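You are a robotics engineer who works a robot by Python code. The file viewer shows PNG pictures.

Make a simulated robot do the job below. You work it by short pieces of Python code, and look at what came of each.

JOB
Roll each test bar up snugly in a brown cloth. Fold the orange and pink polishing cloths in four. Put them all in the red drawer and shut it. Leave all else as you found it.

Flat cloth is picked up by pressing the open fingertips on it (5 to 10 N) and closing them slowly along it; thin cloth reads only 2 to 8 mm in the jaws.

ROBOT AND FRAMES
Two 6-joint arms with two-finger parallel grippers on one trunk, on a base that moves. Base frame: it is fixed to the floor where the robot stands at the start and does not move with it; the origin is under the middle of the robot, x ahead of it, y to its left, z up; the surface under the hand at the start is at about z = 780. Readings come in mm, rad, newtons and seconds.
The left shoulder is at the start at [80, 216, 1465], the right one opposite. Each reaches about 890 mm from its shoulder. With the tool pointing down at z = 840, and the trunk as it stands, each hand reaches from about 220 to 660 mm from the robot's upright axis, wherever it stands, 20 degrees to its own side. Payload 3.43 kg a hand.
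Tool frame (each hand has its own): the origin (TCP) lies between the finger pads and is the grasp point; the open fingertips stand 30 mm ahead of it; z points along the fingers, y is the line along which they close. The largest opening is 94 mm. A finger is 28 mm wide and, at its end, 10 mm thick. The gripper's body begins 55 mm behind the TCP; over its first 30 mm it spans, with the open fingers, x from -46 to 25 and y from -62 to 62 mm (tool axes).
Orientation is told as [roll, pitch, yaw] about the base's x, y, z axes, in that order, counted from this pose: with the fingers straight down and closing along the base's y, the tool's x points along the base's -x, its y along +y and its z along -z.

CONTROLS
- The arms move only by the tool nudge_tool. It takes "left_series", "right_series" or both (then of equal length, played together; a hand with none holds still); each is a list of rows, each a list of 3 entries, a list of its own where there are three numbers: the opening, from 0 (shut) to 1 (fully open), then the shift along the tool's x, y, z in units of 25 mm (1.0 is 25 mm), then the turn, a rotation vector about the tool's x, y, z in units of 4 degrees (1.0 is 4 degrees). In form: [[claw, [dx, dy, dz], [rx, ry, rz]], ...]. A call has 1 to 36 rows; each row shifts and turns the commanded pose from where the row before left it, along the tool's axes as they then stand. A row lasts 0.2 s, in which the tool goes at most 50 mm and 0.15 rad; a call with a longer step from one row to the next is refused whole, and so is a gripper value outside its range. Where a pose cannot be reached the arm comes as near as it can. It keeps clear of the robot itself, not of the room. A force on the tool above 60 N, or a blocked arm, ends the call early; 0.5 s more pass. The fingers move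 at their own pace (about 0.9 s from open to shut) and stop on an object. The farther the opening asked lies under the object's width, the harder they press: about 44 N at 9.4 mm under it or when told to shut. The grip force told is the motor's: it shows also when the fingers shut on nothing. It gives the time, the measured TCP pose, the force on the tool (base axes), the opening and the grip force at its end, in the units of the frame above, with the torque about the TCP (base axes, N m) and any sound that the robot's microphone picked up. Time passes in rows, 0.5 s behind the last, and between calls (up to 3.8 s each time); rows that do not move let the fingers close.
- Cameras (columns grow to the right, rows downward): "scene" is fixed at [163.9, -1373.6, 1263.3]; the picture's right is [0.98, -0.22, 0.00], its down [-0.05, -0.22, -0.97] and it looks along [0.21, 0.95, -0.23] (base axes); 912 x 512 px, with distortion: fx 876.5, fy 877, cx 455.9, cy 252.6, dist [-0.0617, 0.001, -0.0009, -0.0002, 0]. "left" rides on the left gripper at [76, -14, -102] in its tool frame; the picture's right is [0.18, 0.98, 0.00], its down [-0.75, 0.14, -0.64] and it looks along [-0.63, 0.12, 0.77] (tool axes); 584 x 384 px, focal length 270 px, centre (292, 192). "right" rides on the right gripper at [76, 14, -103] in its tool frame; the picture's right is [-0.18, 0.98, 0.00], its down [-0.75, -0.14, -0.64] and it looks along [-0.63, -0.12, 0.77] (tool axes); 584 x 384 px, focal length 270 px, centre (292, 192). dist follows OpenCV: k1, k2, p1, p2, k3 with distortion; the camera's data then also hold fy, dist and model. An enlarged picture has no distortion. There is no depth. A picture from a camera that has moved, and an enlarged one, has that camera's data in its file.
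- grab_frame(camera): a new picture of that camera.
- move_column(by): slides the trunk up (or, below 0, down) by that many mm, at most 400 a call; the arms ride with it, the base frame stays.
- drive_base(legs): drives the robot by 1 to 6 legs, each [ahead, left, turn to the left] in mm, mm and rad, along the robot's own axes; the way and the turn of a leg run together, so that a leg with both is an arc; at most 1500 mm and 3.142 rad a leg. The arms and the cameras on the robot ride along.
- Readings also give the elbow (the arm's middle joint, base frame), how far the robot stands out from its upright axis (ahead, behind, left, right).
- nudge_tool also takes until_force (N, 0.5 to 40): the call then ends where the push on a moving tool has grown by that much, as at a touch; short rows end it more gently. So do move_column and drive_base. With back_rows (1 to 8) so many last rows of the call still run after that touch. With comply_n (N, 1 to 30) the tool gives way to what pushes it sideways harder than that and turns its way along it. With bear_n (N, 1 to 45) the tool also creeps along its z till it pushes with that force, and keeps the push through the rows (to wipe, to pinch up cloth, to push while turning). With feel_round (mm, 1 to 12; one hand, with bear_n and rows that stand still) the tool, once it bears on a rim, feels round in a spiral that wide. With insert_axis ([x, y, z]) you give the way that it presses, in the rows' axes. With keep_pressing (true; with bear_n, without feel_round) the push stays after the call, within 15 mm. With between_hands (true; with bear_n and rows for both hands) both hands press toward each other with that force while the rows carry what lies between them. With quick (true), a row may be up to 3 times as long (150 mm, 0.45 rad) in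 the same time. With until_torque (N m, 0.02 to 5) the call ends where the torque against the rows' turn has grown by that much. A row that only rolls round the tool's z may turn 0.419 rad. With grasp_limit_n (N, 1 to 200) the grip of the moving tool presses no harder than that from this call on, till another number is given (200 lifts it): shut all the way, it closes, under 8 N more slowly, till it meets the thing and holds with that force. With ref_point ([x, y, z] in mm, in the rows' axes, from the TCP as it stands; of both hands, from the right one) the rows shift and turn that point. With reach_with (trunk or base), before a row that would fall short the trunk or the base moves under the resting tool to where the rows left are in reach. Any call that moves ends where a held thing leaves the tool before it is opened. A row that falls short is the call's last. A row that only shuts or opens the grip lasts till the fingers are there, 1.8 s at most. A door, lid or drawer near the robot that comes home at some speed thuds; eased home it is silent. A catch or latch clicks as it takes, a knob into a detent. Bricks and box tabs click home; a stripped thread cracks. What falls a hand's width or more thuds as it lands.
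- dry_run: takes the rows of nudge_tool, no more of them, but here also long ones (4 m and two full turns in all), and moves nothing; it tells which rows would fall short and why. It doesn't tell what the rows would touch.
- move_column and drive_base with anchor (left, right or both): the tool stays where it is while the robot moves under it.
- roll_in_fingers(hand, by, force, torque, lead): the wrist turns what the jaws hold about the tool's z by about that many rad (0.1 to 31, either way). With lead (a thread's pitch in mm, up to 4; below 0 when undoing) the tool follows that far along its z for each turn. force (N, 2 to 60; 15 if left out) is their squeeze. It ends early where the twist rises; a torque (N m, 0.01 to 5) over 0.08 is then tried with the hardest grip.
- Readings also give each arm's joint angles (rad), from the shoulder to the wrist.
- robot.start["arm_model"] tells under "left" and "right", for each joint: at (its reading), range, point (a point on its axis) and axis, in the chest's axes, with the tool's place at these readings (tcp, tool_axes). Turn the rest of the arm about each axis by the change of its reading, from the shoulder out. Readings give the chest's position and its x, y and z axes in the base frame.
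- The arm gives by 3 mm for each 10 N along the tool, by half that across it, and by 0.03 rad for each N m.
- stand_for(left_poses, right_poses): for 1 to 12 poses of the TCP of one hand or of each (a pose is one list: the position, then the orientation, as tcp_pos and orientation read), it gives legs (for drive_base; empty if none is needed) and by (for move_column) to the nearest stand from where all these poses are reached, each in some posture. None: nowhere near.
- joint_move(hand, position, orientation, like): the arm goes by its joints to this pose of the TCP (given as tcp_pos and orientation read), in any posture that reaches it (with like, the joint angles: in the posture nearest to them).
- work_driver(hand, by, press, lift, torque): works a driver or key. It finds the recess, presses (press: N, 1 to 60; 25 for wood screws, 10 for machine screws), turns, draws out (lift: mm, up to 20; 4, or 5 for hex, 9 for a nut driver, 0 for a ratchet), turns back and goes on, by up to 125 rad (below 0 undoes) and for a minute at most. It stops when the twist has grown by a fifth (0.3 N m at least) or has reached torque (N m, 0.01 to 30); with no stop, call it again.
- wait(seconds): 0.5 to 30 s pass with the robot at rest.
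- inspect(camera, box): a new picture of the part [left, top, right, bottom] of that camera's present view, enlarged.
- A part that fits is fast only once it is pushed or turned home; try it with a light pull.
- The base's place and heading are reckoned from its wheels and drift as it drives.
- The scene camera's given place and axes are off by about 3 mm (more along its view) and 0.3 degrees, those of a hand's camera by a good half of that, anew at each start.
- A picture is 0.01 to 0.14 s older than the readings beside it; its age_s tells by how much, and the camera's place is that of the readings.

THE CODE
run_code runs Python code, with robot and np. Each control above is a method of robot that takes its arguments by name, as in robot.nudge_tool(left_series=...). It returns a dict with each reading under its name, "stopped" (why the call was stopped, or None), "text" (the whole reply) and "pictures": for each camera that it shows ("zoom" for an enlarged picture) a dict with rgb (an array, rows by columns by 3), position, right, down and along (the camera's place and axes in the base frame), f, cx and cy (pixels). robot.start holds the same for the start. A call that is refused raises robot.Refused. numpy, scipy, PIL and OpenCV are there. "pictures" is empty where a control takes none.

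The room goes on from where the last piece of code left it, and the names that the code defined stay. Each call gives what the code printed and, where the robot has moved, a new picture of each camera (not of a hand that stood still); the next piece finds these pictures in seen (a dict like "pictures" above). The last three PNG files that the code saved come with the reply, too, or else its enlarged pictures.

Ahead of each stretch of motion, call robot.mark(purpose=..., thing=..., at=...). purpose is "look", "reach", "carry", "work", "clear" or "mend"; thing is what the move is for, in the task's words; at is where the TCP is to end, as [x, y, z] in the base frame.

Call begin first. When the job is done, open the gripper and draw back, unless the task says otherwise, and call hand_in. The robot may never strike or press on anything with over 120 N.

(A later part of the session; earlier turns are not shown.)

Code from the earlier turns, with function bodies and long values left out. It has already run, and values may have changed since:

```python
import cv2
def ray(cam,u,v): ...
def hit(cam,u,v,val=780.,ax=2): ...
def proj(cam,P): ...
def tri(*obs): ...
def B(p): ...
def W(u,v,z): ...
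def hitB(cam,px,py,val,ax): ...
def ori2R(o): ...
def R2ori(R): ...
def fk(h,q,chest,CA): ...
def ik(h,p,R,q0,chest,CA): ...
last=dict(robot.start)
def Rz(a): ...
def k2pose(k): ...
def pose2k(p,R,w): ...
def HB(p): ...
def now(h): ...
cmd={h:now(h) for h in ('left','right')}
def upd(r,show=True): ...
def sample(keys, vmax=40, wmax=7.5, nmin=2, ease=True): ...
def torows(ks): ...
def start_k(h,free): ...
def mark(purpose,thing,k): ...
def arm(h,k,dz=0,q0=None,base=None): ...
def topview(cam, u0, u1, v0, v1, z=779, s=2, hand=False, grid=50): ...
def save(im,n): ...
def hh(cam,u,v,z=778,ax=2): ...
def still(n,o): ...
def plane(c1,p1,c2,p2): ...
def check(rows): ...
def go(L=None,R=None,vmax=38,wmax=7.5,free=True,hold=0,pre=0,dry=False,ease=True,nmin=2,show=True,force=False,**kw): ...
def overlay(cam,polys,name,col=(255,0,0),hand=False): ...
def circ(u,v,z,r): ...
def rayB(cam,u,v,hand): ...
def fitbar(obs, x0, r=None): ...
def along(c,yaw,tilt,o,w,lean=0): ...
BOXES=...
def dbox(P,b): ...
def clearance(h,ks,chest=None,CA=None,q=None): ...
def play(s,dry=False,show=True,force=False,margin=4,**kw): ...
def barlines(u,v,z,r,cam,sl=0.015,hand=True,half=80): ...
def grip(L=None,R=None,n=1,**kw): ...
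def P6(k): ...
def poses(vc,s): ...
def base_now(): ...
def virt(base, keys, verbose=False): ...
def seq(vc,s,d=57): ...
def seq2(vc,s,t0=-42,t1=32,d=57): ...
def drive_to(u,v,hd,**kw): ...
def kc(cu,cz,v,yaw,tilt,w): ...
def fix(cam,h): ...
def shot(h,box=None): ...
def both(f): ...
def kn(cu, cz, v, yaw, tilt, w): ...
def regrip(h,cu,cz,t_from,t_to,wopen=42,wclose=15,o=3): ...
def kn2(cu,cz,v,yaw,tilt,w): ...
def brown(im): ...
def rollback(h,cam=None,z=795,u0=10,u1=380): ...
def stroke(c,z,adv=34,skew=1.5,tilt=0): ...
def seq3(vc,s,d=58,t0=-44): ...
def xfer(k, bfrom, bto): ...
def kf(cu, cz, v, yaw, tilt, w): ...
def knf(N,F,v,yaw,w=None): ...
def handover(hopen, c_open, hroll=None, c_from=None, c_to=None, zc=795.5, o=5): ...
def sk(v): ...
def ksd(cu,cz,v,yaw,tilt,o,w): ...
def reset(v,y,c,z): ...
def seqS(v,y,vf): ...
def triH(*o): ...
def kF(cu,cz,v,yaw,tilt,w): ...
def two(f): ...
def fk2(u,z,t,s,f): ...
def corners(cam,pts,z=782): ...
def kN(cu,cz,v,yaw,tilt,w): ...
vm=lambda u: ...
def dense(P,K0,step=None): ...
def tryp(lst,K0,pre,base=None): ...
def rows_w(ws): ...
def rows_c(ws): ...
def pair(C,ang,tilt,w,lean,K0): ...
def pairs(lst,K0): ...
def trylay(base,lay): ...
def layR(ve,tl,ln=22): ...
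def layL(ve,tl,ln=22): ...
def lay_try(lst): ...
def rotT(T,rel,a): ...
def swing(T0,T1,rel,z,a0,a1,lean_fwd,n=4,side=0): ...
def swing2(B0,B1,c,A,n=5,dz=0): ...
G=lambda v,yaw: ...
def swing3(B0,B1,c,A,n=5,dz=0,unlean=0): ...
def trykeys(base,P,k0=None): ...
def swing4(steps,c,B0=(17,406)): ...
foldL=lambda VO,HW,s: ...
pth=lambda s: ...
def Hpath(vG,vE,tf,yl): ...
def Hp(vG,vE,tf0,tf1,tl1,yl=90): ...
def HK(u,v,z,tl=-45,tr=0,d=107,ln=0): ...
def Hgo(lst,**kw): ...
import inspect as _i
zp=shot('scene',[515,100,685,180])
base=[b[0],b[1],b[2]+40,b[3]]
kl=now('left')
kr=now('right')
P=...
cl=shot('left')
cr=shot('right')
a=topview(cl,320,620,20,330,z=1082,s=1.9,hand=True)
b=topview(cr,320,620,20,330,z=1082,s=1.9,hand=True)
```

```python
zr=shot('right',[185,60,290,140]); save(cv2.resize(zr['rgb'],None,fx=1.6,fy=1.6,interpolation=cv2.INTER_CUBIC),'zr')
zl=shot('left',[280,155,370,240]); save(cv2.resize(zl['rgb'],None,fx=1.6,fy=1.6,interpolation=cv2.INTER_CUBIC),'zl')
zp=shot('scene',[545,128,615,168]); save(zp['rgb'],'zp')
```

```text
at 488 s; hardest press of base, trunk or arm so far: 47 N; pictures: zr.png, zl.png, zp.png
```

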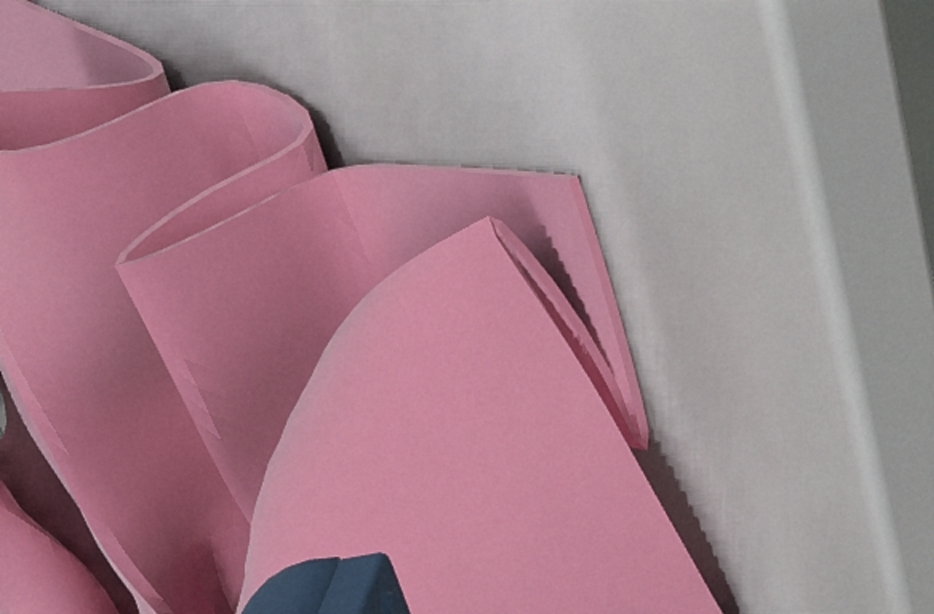

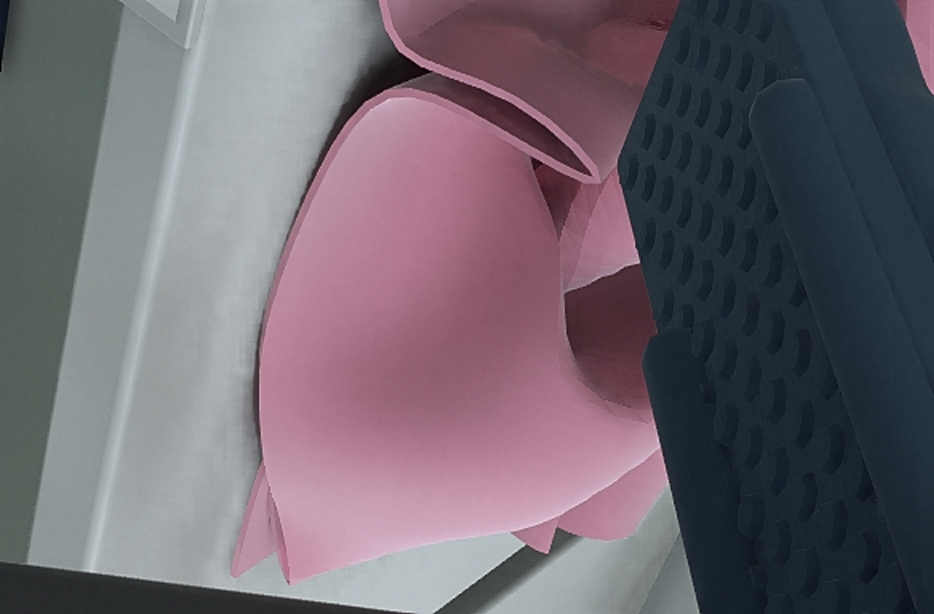

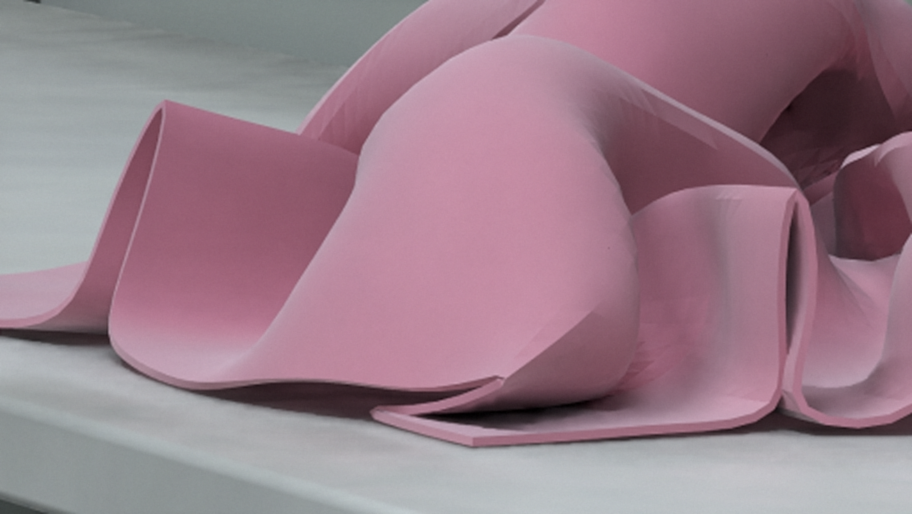

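```python
print('corner',triH((zr,578/1.6,177/1.6),(zl,233/1.6,575/1.6)),hh(zr,578/1.6,177/1.6,1082),hh(zl,233/1.6,575/1.6,1082), triH((zr,578/1.6,177/1.6),(zp,470,438)))
print('pleat tip',triH((zr,492/1.6,217/1.6),(zl,290/1.6,582/1.6)),triH((zr,492/1.6,217/1.6),(zp,500,378)))
print('pleat root',hh(zr,648/1.6,447/1.6,1083),hh(zl,263/1.6,462/1.6,1083))
print('side edge',hh(zr,460/1.6,168/1.6,1082),hh(zr,350/1.6,167/1.6,1083))
print('bulge',triH((zr,370/1.6,285/1.6),(zp,598,305)))
zl2=shot('left',[305,60,395,130]); save(cv2.resize(zl2['rgb'],None,fx=1.6,fy=1.6,interpolation=cv2.INTER_CUBIC),'zl')
```

```text
corner (array([ 389.2,   86.7, 1081.4]), [0.0, 0.0]) [ 388.4   86.4 1082. ] [ 388.3   88.  1082. ] (array([ 396.8,   88.9, 1077.7]), [1.1, 1.1])
pleat tip (array([ 394.6,   88.5, 1089. ]), [0.1, 0.1]) (array([ 402.1,   90.8, 1085.4]), [0.5, 0.5])
pleat root [ 387.7  115.1 1083. ] [ 386.1  117.  1083. ]
side edge [ 410.1   87.7 1082. ] [ 431.9   89.3 1083. ]
bulge (array([ 419. ,   97.4, 1093.1]), [0.8, 0.8])
at 488 s; hardest press of base, trunk or arm so far: 47 N; pictures: zl.png
```

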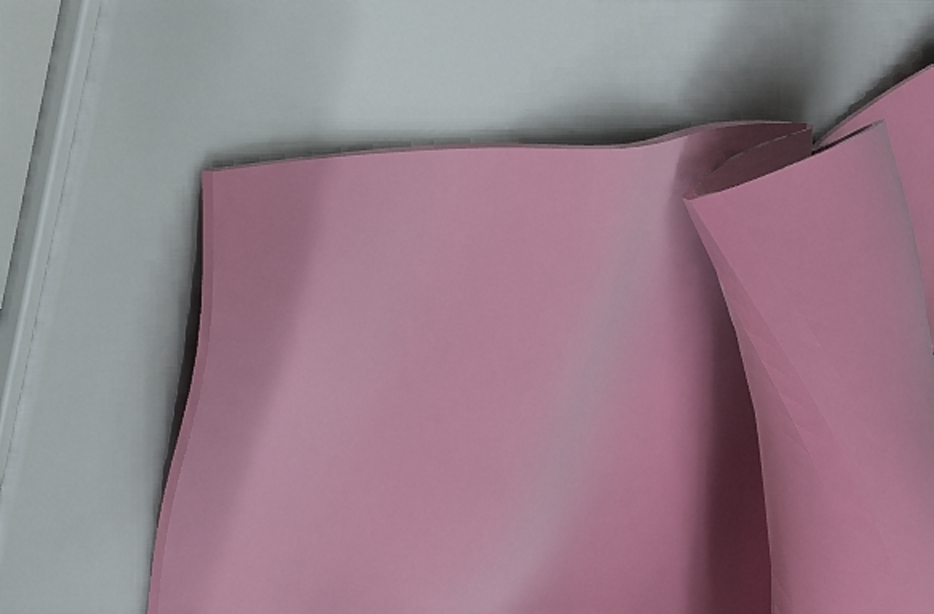

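```python
pk=triH((zl,598/1.6,182/1.6),(zp,165,102)); print('peak',pk)
pts=[hh(zl2,203/1.6,170/1.6,1082),hh(zl2,200/1.6,380/1.6,1082),hh(zl2,150/1.6,610/1.6,1082),hh(zl,402/1.6,50/1.6,1084),pk[0],hh(zl,380/1.6,97/1.6,1086),hh(zl,300/1.6,200/1.6,1083),hh(zl,260/1.6,370/1.6,1084),np.array([394.6,88.5,1089]),np.array([387.7,116,1083]),np.array([389.2,86.7,1081.4])]
pts=np.array(pts); print(pts.round(0)); print(np.linalg.norm(np.diff(pts,axis=0),axis=1).round(0),np.linalg.norm(np.diff(pts,axis=0),axis=1).sum())
zs=shot('scene',[515,100,685,180]); print('shelf corner',hitB(zs,360,420,354,0),hitB(zs,388,430,354,0))
print('A side edge',hh(zl2,400/1.6,147/1.6,1082),hh(zl2,620/1.6,147/1.6,1082))
```

```text
peak (array([ 399.1,  186.3, 1112. ]), [0.2, 0.2])
[[ 367.  270. 1082.]
 [ 374.  251. 1082.]
 [ 376.  229. 1082.]
 [ 390.  193. 1084.]
 [ 399.  186. 1112.]
 [ 384.  189. 1086.]
 [ 377.  173. 1083.]
 [ 377.  142. 1084.]
 [ 395.   88. 1089.]
 [ 388.  116. 1083.]
 [ 389.   87. 1081.]]
[20. 23. 39. 30. 30. 18. 30. 57. 29. 29.] 304.5121322780577
shelf corner [ 354.    -2.3 1079. ] [ 354.   -19.8 1078.4]
A side edge [ 394.6  269.3 1082. ] [ 433.9  265.7 1082. ]
at 488 s; hardest press of base, trunk or arm so far: 47 N; pictures: 1074_zoom.png
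```

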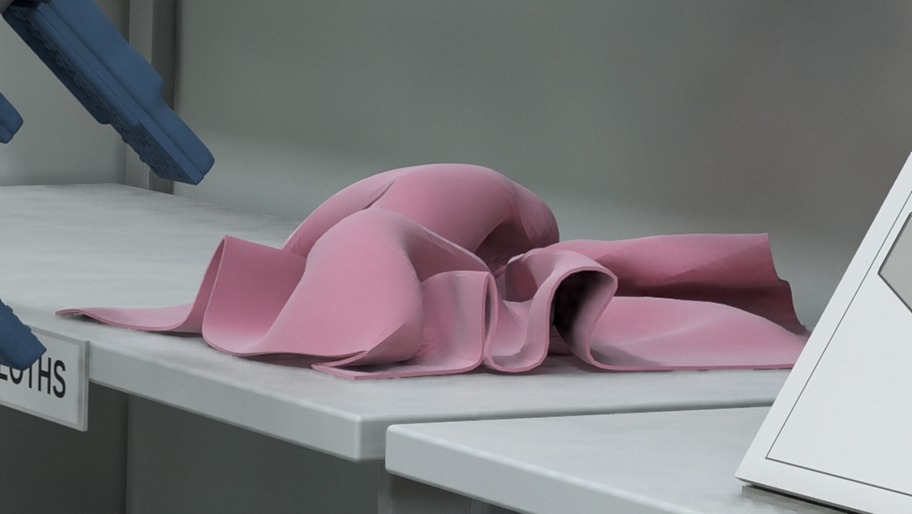

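```python
mark('reach','pink polishing cloth',kF(388,1080.3,255,-90,-45,66))
L=[kF(362,1113,253,-90,-45,66),kF(380,1094,255,-90,-45,66),kF(388,1080.3,255,-90,-45,66)]
R=[kF(378,1115,86,90,-45,66),kF(402,1094,82,90,-45,66),kF(412,1080.3,82,90,-45,66)]
r=go(L=L,R=R,vmax=[25,14,7],hold=2)
zp=shot('scene',[515,118,625,180]); save(zp['rgb'],'zp')
```

```text
t 491.1 stopped: None chest z 1460.1
  left [ 364.2  255.2 1058.   -89.6  -45.4    0.4   66. ] F [-0.9  1.5  2.6] grip 0.5
  right [ 388.    81.9 1060.2   89.9  -45.5   -0.1   65.6] F [-1.5 -1.7  7.5] grip 2.2
  > left_mean force: [-0.38, 1.09, 0.62]
  > right_mean force: [-2.07, -1.84, 7.73]
at 491 s; hardest press of base, trunk or arm so far: 47 N; pictures: scene, right, left, zp.png
```

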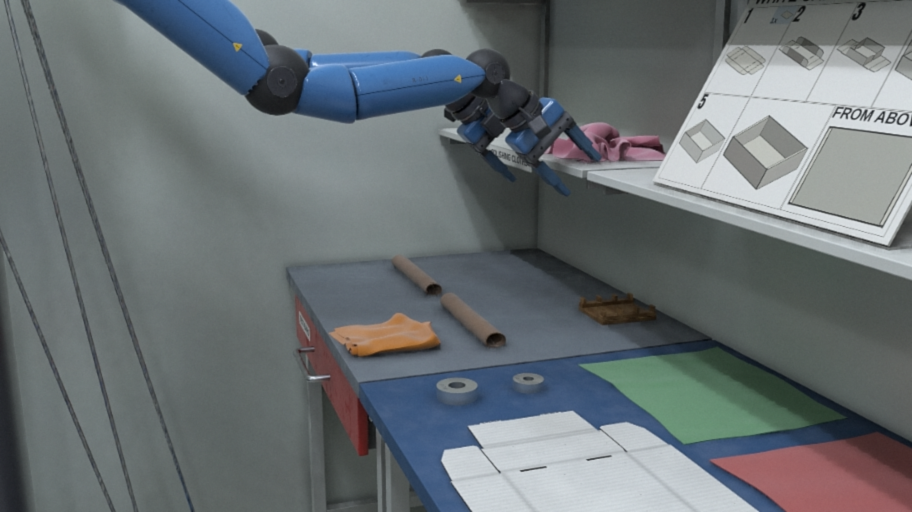

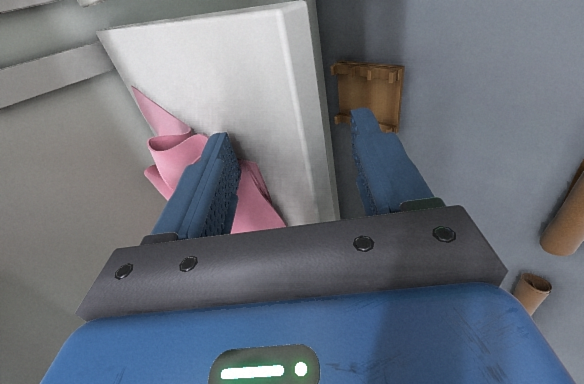

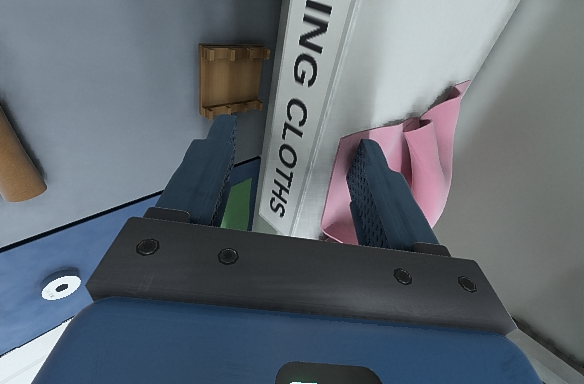

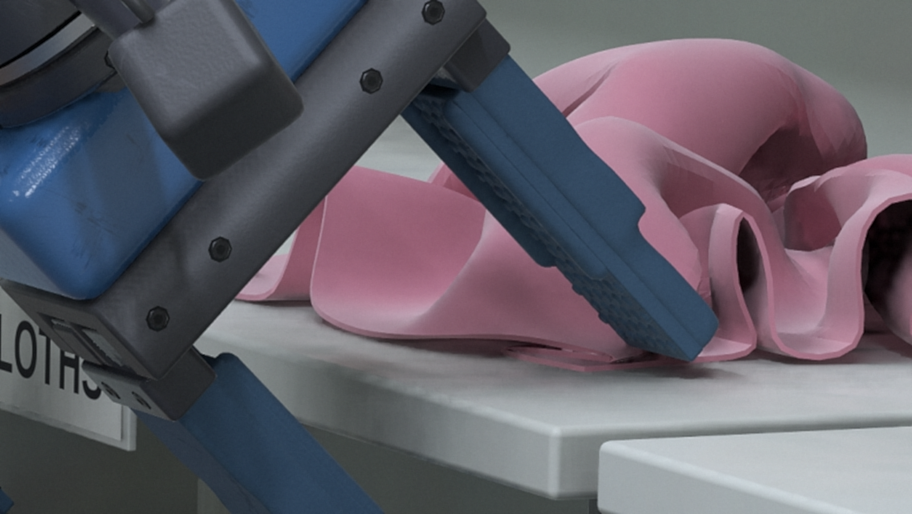

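```python
zp=shot('scene',[572,143,614,168]); save(zp['rgb'],'zp')
zr=shot('right',[205,130,305,235]); save(cv2.resize(zr['rgb'],None,fx=1.6,fy=1.6,interpolation=cv2.INTER_CUBIC),'zr')
```

```text
at 491 s; hardest press of base, trunk or arm so far: 47 N; pictures: zp.png, zr.png
```

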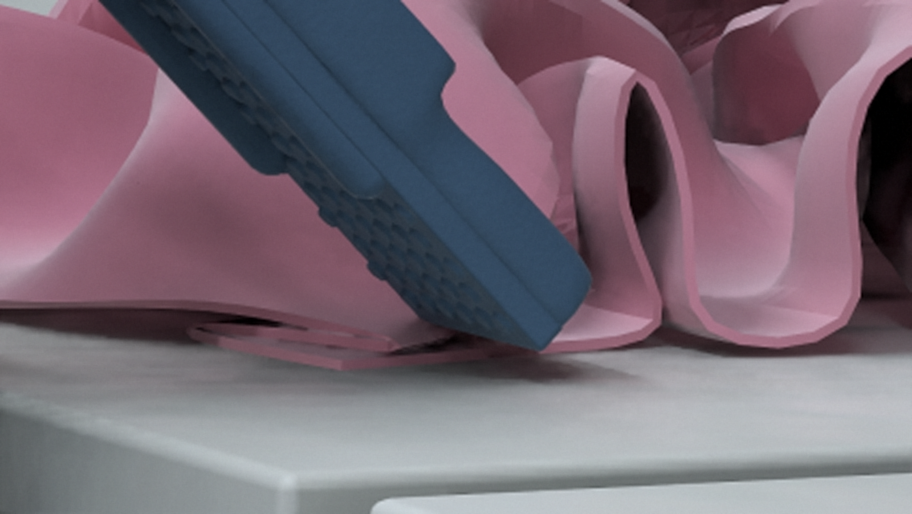

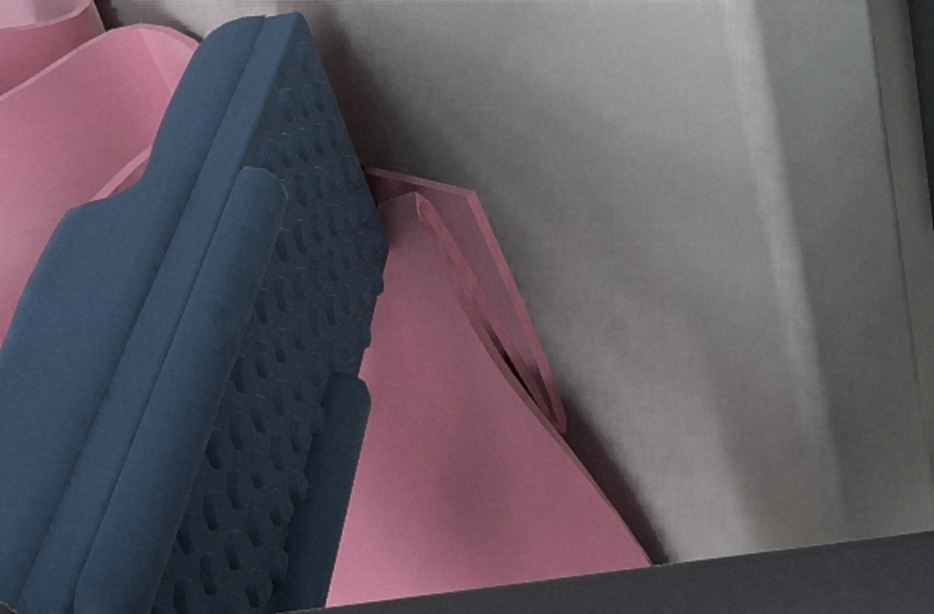

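```python
mark('mend','pink polishing cloth: press only the corner layer',kF(421,1080,80.5,90,-45,76))
L=[kF(388,1080,255,-90,-45,66),kF(388,1079.7,255,-90,-45,66),kF(388,1079.3,255,-90,-45,66)]
R=[kF(413,1090,80,90,-45,72),kF(420,1089,80,90,-45,76),kF(421,1080,80.5,90,-45,76)]
r=go(L=L,R=R,vmax=6,hold=2,free=False)
zp=shot('scene',[572,143,614,168]); save(zp['rgb'],'zp')
zr=shot('right',[205,130,305,235]); save(cv2.resize(zr['rgb'],None,fx=1.6,fy=1.6,interpolation=cv2.INTER_CUBIC),'zr')
```

```text
t 492.7 stopped: None chest z 1460.1
  left [ 364.8  255.1 1058.   -89.6  -45.5    0.4   66. ] F [-0.2  1.4  3. ] grip 1.2
  right [ 393.5   80.5 1056.3   89.9  -45.7   -0.2   75.7] F [-0.   1.5  6.6] grip 1.7
  > left_mean force: [-0.13, 1.42, 3.04]
  > right_mean force: [-0.24, 1.5, 6.65]
at 493 s; hardest press of base, trunk or arm so far: 47 N; pictures: scene, right, zp.png, zr.png
```

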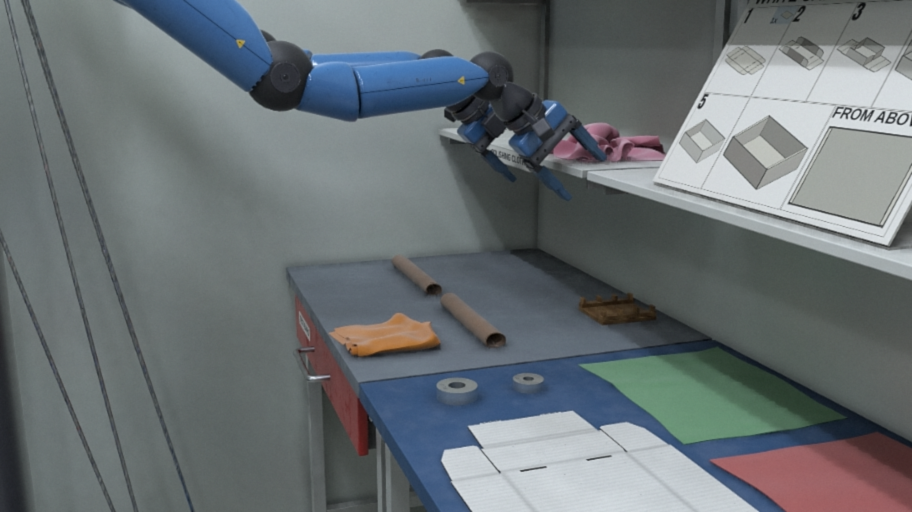

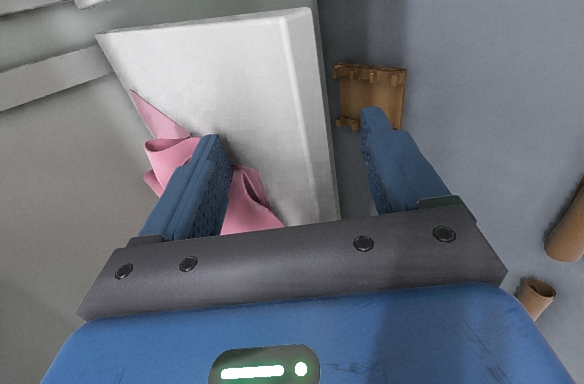

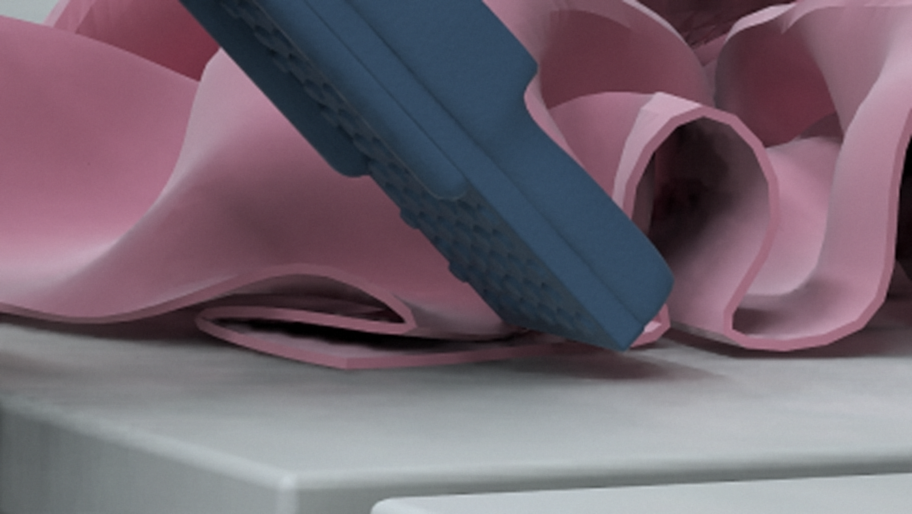

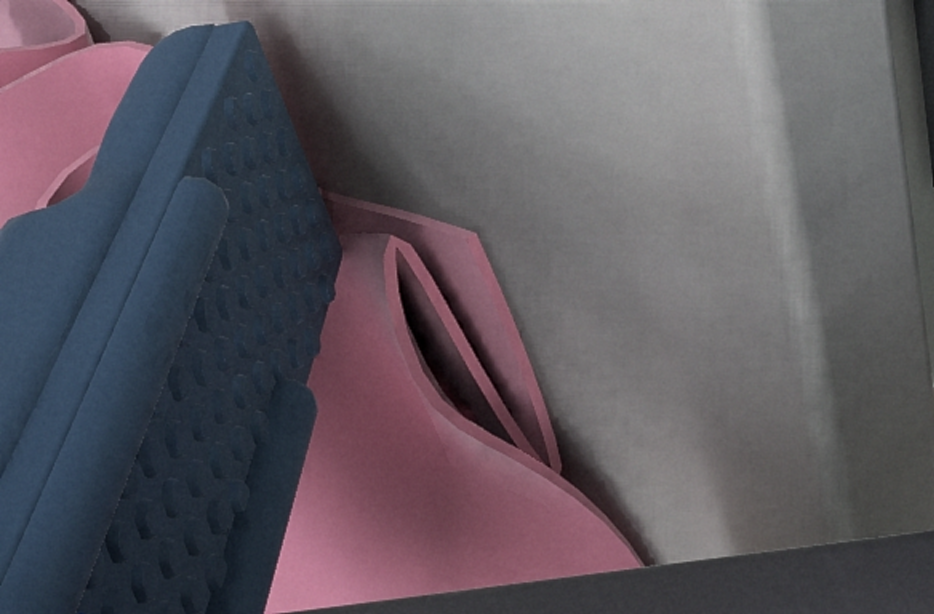

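```python
mark('work','pink polishing cloth: slide its corners over the shelf edge',kF(352,1079.3,288,-90,-45,66))
L=[kF(370,1079.3,272,-90,-45,66),kF(352,1079.3,288,-90,-45,66)]
R=[kF(396,1080.5,70,90,-45,76),kF(371,1080.5,60,90,-45,76)]
r=go(L=L,R=R,vmax=9,hold=1,free=False)
cl=shot('left'); cr=shot('right')
a=topview(cl,320,520,120,340,z=1082,s=2.6,hand=True); b=topview(cr,320,520,10,230,z=1082,s=2.6,hand=True)
save(np.hstack([a,b]),'tv')
zp=shot('scene',[505,118,625,185]); save(zp['rgb'],'zp')
```

```text
t 494.7 stopped: None chest z 1460.1
  left [ 329.1  288.3 1058.   -89.7  -45.5    0.3   66.1] F [ 3.9 -0.7  2. ] grip 1.7
  right [ 343.6   60.2 1056.4   89.9  -45.7   -0.2   75.6] F [0.9 1.6 6. ] grip 1.3
at 495 s; hardest press of base, trunk or arm so far: 47 N; pictures: scene, right, left, tv.png, zp.png
```

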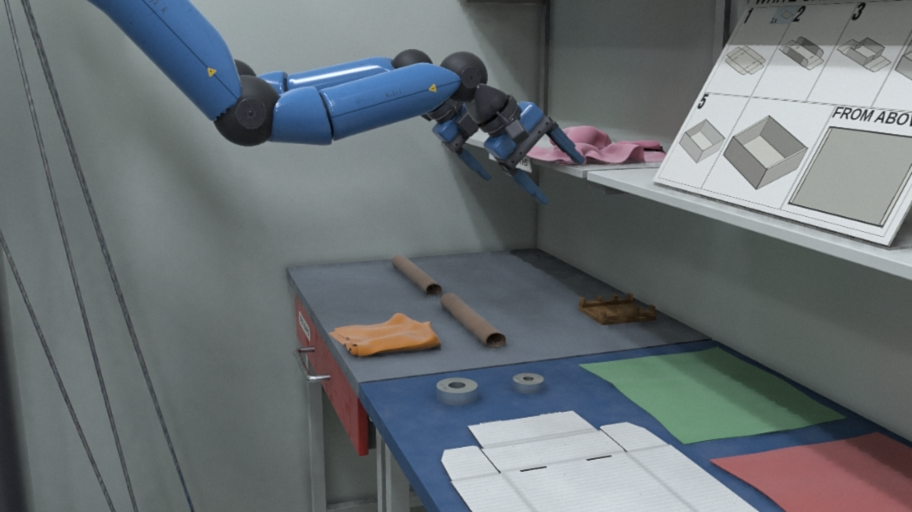

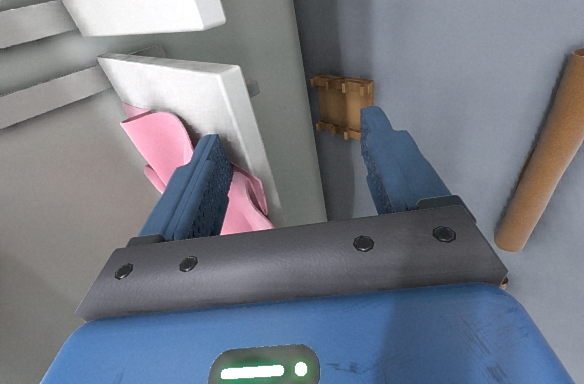

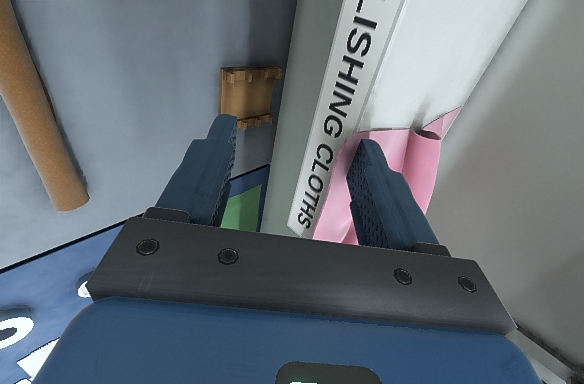

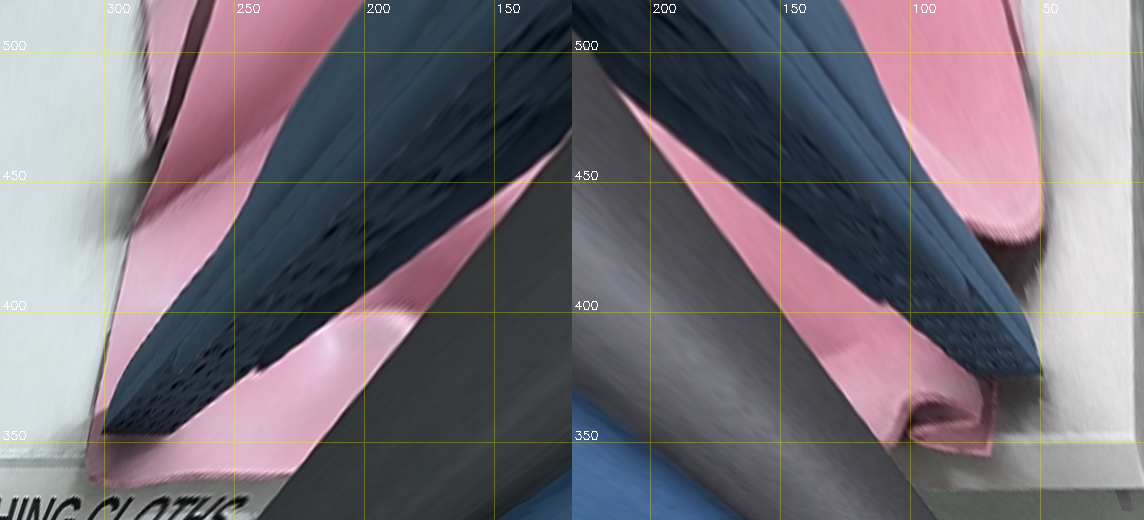

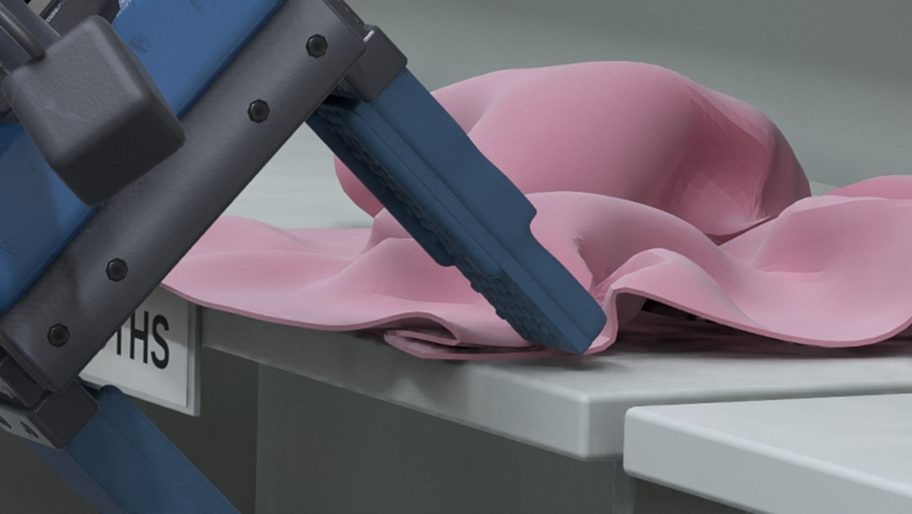

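```python
mark('reach','pink polishing cloth: left corner',[351,290,1087.5,-90,-45,0,0])
L=[kF(356,1087,289,-90,-45,56),kF(367,1088,290,-90,-45,36),[353,290,1081.5,-90,-45,0,18],[351,290,1087.5,-90,-45,0,0]]
for k in L: print(np.round(k,1))
s=go(L=L,vmax=6,free=False,dry=True)
print(np.round(s['left'],1))
```

```text
[ 336.2  289.  1067.2  -90.   -45.     0.    56. ]
[ 354.3  290.  1075.3  -90.   -45.     0.    36. ]
[ 353.   290.  1081.5  -90.   -45.     0.    18. ]
[ 351.   290.  1087.5  -90.   -45.     0.     0. ]
left clearance [(82.2, ('body', 'shelf'), 5), (84.7, ('body', 'label'), 5), (95.1, ('wrist', 'shelf'), 5)] ikerr 0.0 q_end [-0.34, 0.74, 0.0, 1.06, -0.27, -1.06, -1.19]
rows 10 reach ok
[[ 328.7  288.  1056.   -90.   -45.     0.    66. ]
 [ 329.6  288.2 1058.1  -90.   -45.     0.    64.6]
 [ 332.   288.5 1062.3  -90.   -45.     0.    61.4]
 [ 335.3  288.9 1066.4  -90.   -45.     0.    57.1]
 [ 339.9  289.3 1069.1  -90.   -45.     0.    52.7]
 [ 346.4  289.6 1070.9  -90.   -45.     0.    48.3]
 [ 352.1  289.9 1072.8  -90.   -45.     0.    42.8]
 [ 354.3  290.  1075.6  -90.   -45.     0.    35.1]
 [ 353.1  290.  1081.1  -90.   -45.     0.    19.3]
 [ 351.8  290.  1085.5  -90.   -45.     0.     6.2]
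 [ 351.   290.  1087.5  -90.   -45.     0.     0. ]]
at 495 s; hardest press of base, trunk or arm so far: 47 N; pictures: scene
```

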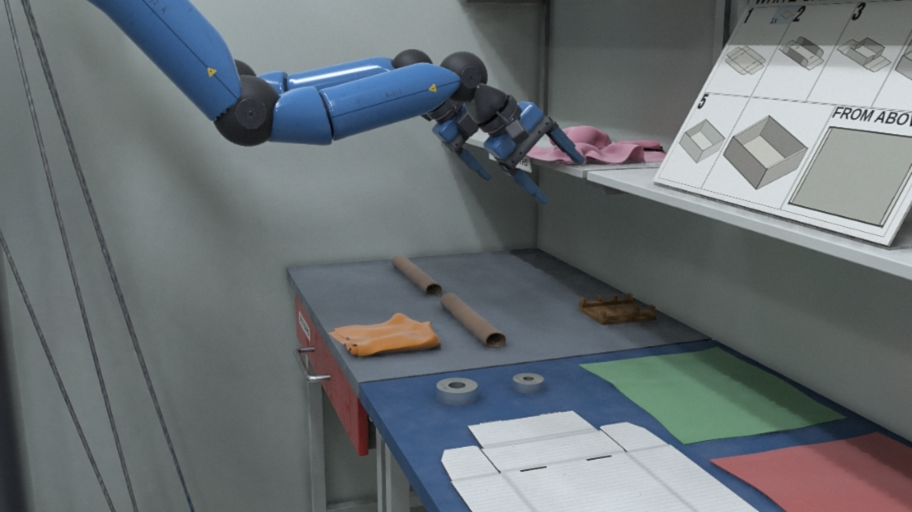

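```python
r=go(L=L[:2],vmax=6,free=False,hold=1,show=False)
r=go(L=[[352.3,290,1081.7,-90,-45,0,18],[350.5,290,1088,-90,-45,0,0]],vmax=4,free=False,hold=3)
zl=shot('left',[220,90,380,240]); save(cv2.resize(zl['rgb'],None,fx=1.4,fy=1.4,interpolation=cv2.INTER_CUBIC),'zl')
```

```text
t 499.0 stopped: None chest z 1460.1
  left [ 350.1  290.3 1088.4  -89.7  -45.3    0.3    1.9] F [ 1.1 -0.3 -1.9] grip 32.2
  right [ 343.9   60.2 1056.3   89.9  -45.7   -0.2   75.6] F [0.4 1.6 6.5] grip 1.2
  > left_mean force: [0.93, 0.18, -2.28]
  > right_mean force: [0.09, 1.58, 6.58]
at 499 s; hardest press of base, trunk or arm so far: 47 N; pictures: scene, left, zl.png
```

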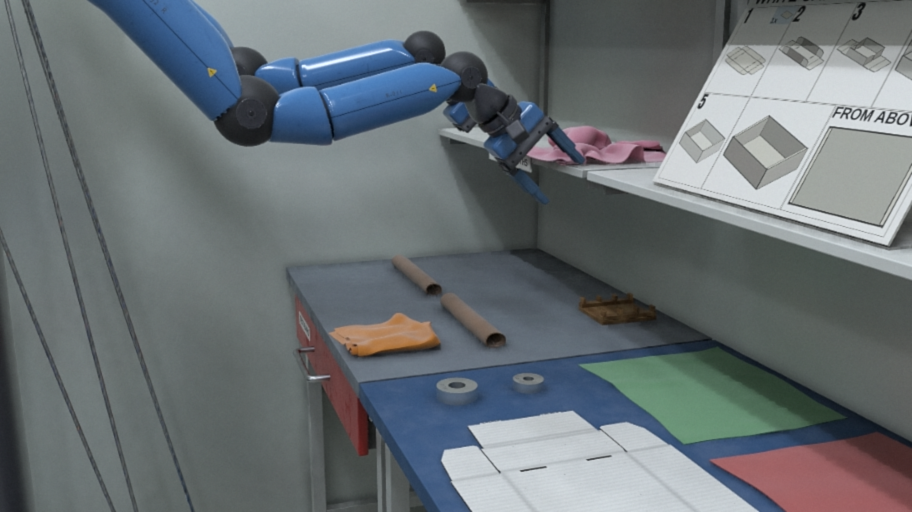

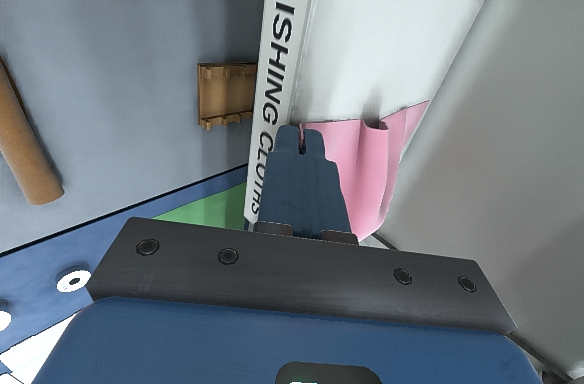

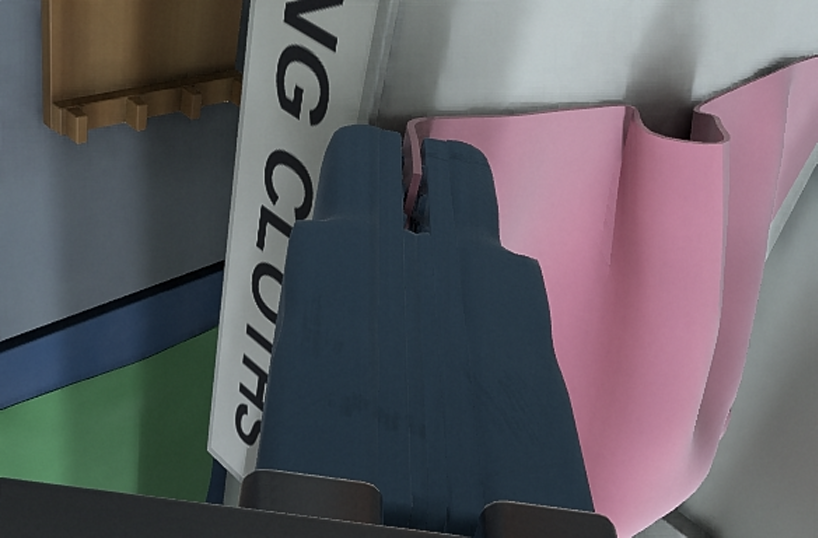

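```python
mark('work','pink polishing cloth: pull the pleat open',[355,322,1175,-90,-45,0,0])
L=[[350.5,290,1096,-90,-45,0,0],[352,298,1135,-90,-45,0,0],[355,322,1175,-90,-45,0,0]]
R=[kF(371,1090,58,90,-45,76),kF(369,1094,57,90,-45,76),kF(368,1095,57,90,-45,76)]
r=go(L=L,R=R,vmax=[5,16,10],free=False,hold=1)
zp=shot('scene',[485,88,625,185]); save(zp['rgb'],'zp')
zr=shot('right',[195,130,305,240]); save(cv2.resize(zr['rgb'],None,fx=1.4,fy=1.4,interpolation=cv2.INTER_CUBIC),'zr')
```

```text
t 501.7 stopped: None chest z 1460.1
  left [ 355.4  322.2 1174.6  -89.7  -45.3    0.3    2. ] F [ 2.2  0.4 -2.1] grip 22.1
  right [ 340.8   56.6 1068.    89.9  -45.    -0.1   75.4] F [0.9 1.6 1.3] grip 0.1
at 502 s; hardest press of base, trunk or arm so far: 47 N; pictures: scene, right, left, zp.png, zr.png
```

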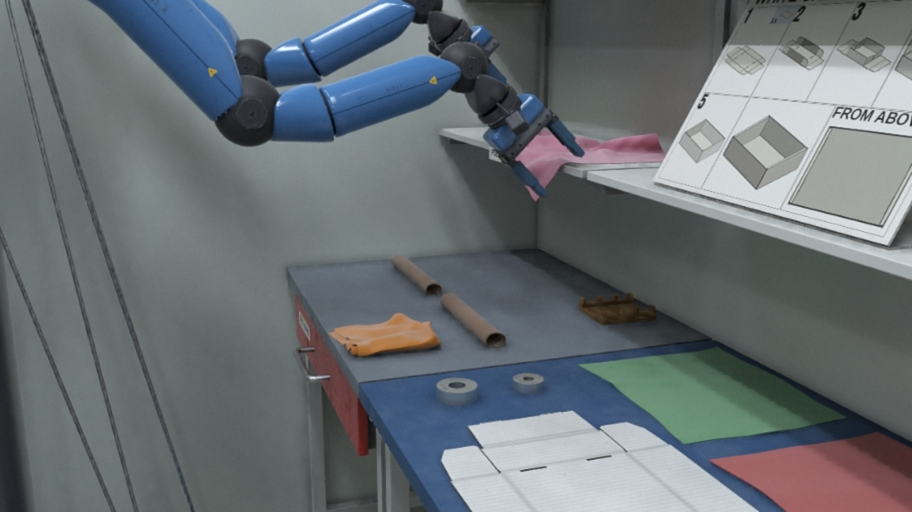

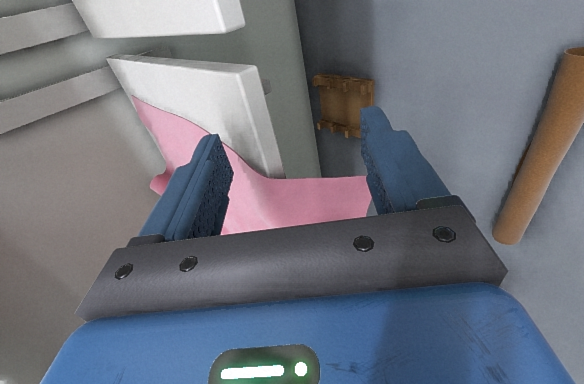

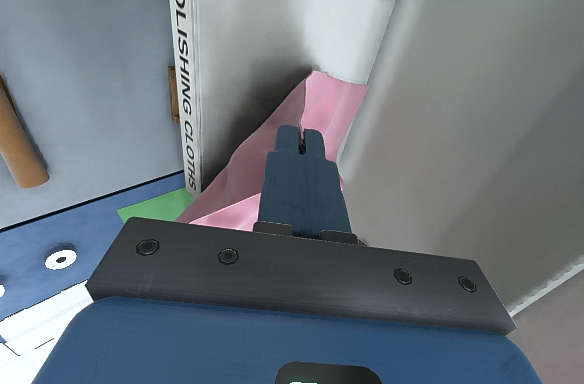

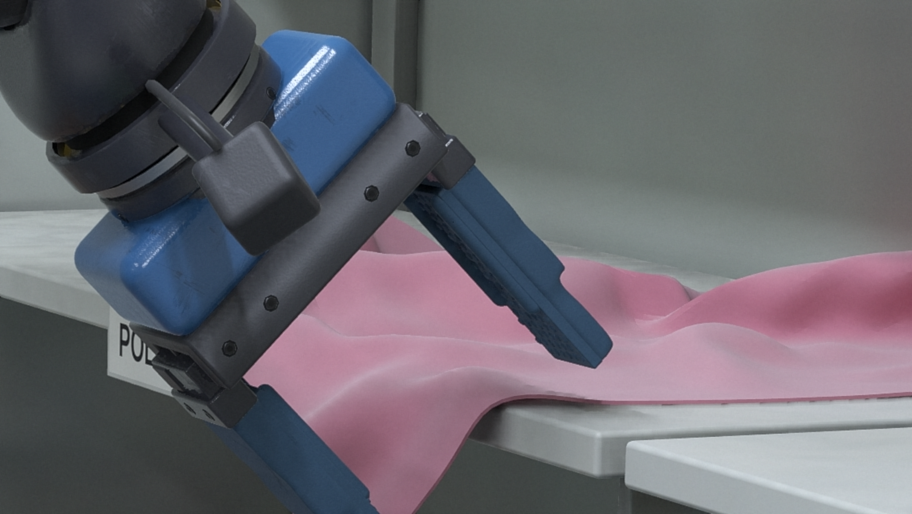

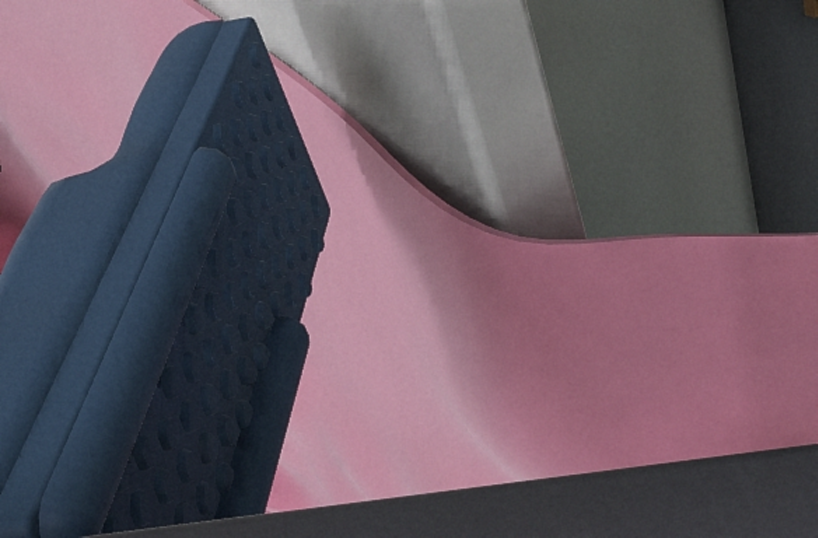

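```python
zp=shot('scene',[500,130,640,215]); save(zp['rgb'],'zp')
cr=shot('right'); save(cv2.resize(cr['rgb'][60:260,100:430],None,fx=3,fy=3,interpolation=cv2.INTER_CUBIC),'zr')
b=topview(cr,320,600,0,260,z=1082,s=2.2,hand=True); save(b,'tv')
```

```text
at 502 s; hardest press of base, trunk or arm so far: 47 N; pictures: zp.png, zr.png, tv.png
```

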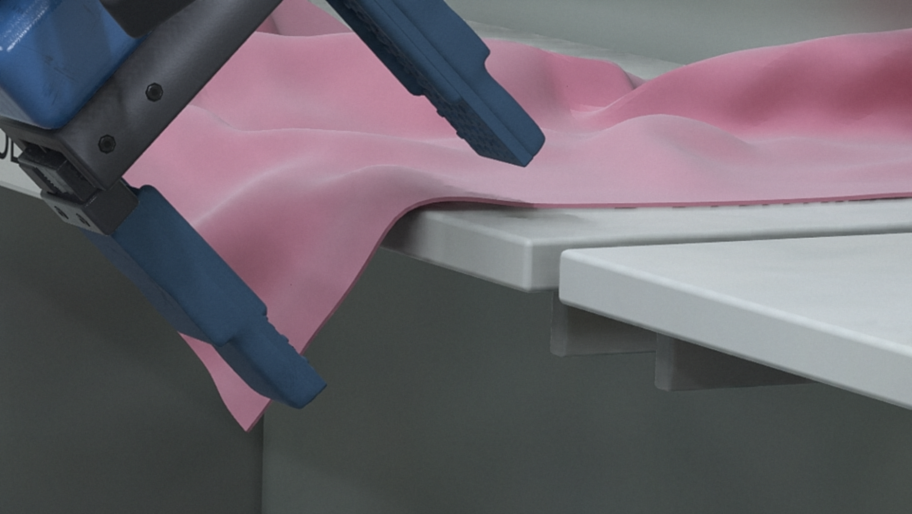

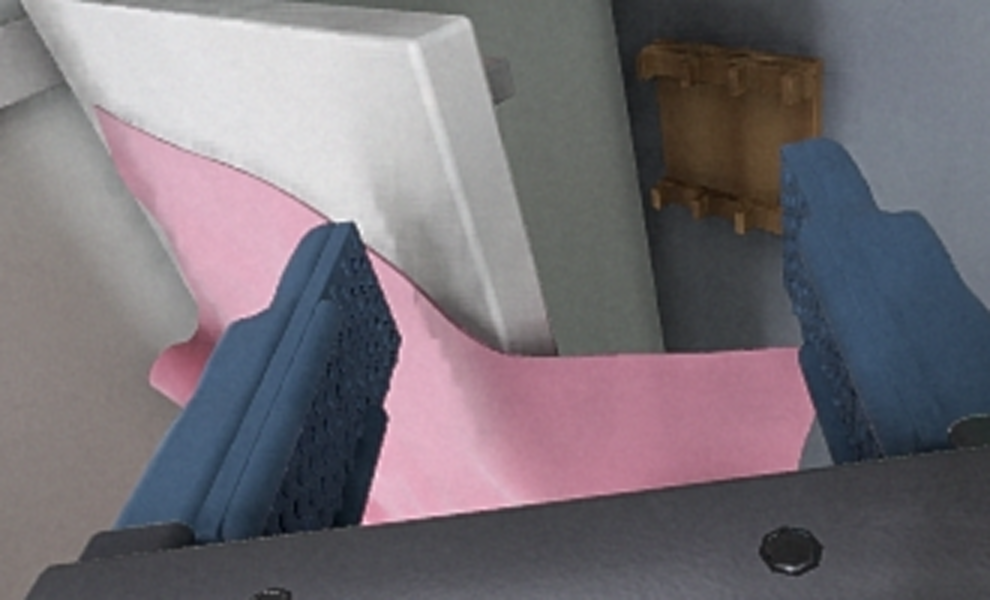

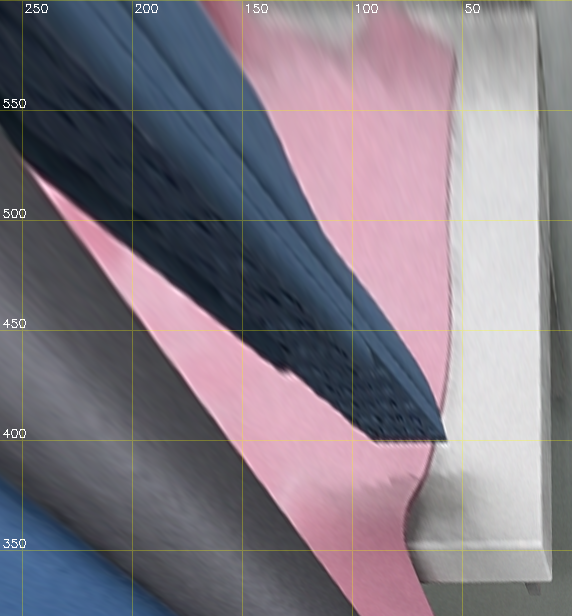

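```python
def on_edge(ca,pa,cb,p1,p2):
    # point on ray (ca,pa) that lies in the plane of the image line p1-p2 of camera cb
    o,r=ray(ca,*pa); ob,r1=ray(cb,*p1); _,r2=ray(cb,*p2); n=np.cross(r1,r2); t=(ob-o)@n/(r@n); return HB(o+t*r)
e1=(100+560/3,60+356/3); e2=(100+798/3,60+348/3)
for p in [(247,431),(300,355),(345,297),(385,235)]: print(on_edge(zp,p,cr,e1,e2))
print(hh(cr,100+470/3,60+338/3,1084),hh(cr,100+420/3,60+290/3,1082))
```

```text
[ 326.4  109.  1014.2]
[ 337.6   99.9 1036. ]
[ 347.8   94.  1052.2]
[ 355.5   86.1 1069.8]
[ 361.3   74.  1084. ] [ 379.6   69.2 1082. ]
at 502 s; hardest press of base, trunk or arm so far: 47 N; pictures: none, as the robot has not moved
```

```python
mark('mend','pink polishing cloth: slide the hanging corner back onto the shelf',kF(420,1080,78,90,-45,88))
L=[[358,325,1160,-90,-45,0,0],[362,328,1145,-90,-45,0,0],[364,329,1140,-90,-45,0,0]]
R=[kF(362,1092,80,90,-45,88),kF(360,1086,88,90,-45,88),kF(360,1080,88,90,-45,88)]
r=go(L=L,R=R,vmax=[14,8,5],free=False,hold=1,show=False)
print(np.round(now('right'),1),last['right_force'] if 'right_force' in last else [k for k in last if 'force' in k])
L=[[375,336,1118,-90,-45,0,0],[388,342,1100,-90,-45,0,0]]
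R=[kF(390,1080,82,90,-45,88),kF(420,1080,76,90,-45,88)]
r=go(L=L,R=R,vmax=10,free=False,hold=1)
zp=shot('scene',[500,110,640,195]); save(zp['rgb'],'zp')
cr=shot('right'); b=topview(cr,300,520,0,260,z=1082,s=2.6,hand=True); save(b,'tv')
```

```text
[ 329.    88.  1050.8   89.9  -45.3   -0.1   88.6] ['left_wrist_force', 'left_finger_force', 'right_wrist_force', 'right_finger_force', 'left_mean force', 'right_mean force']
t 506.0 stopped: None chest z 1460.1
  left [ 388.1  341.9 1100.3  -89.7  -45.3    0.3    2. ] F [-0.9 -1.6  0.7] grip 22.0
  right [ 388.1   77.1 1050.7   90.   -45.5    0.    88.6] F [-3.4  2.   6.4] grip 1.0
at 506 s; hardest press of base, trunk or arm so far: 47 N; pictures: scene, right, left, zp.png, tv.png
```

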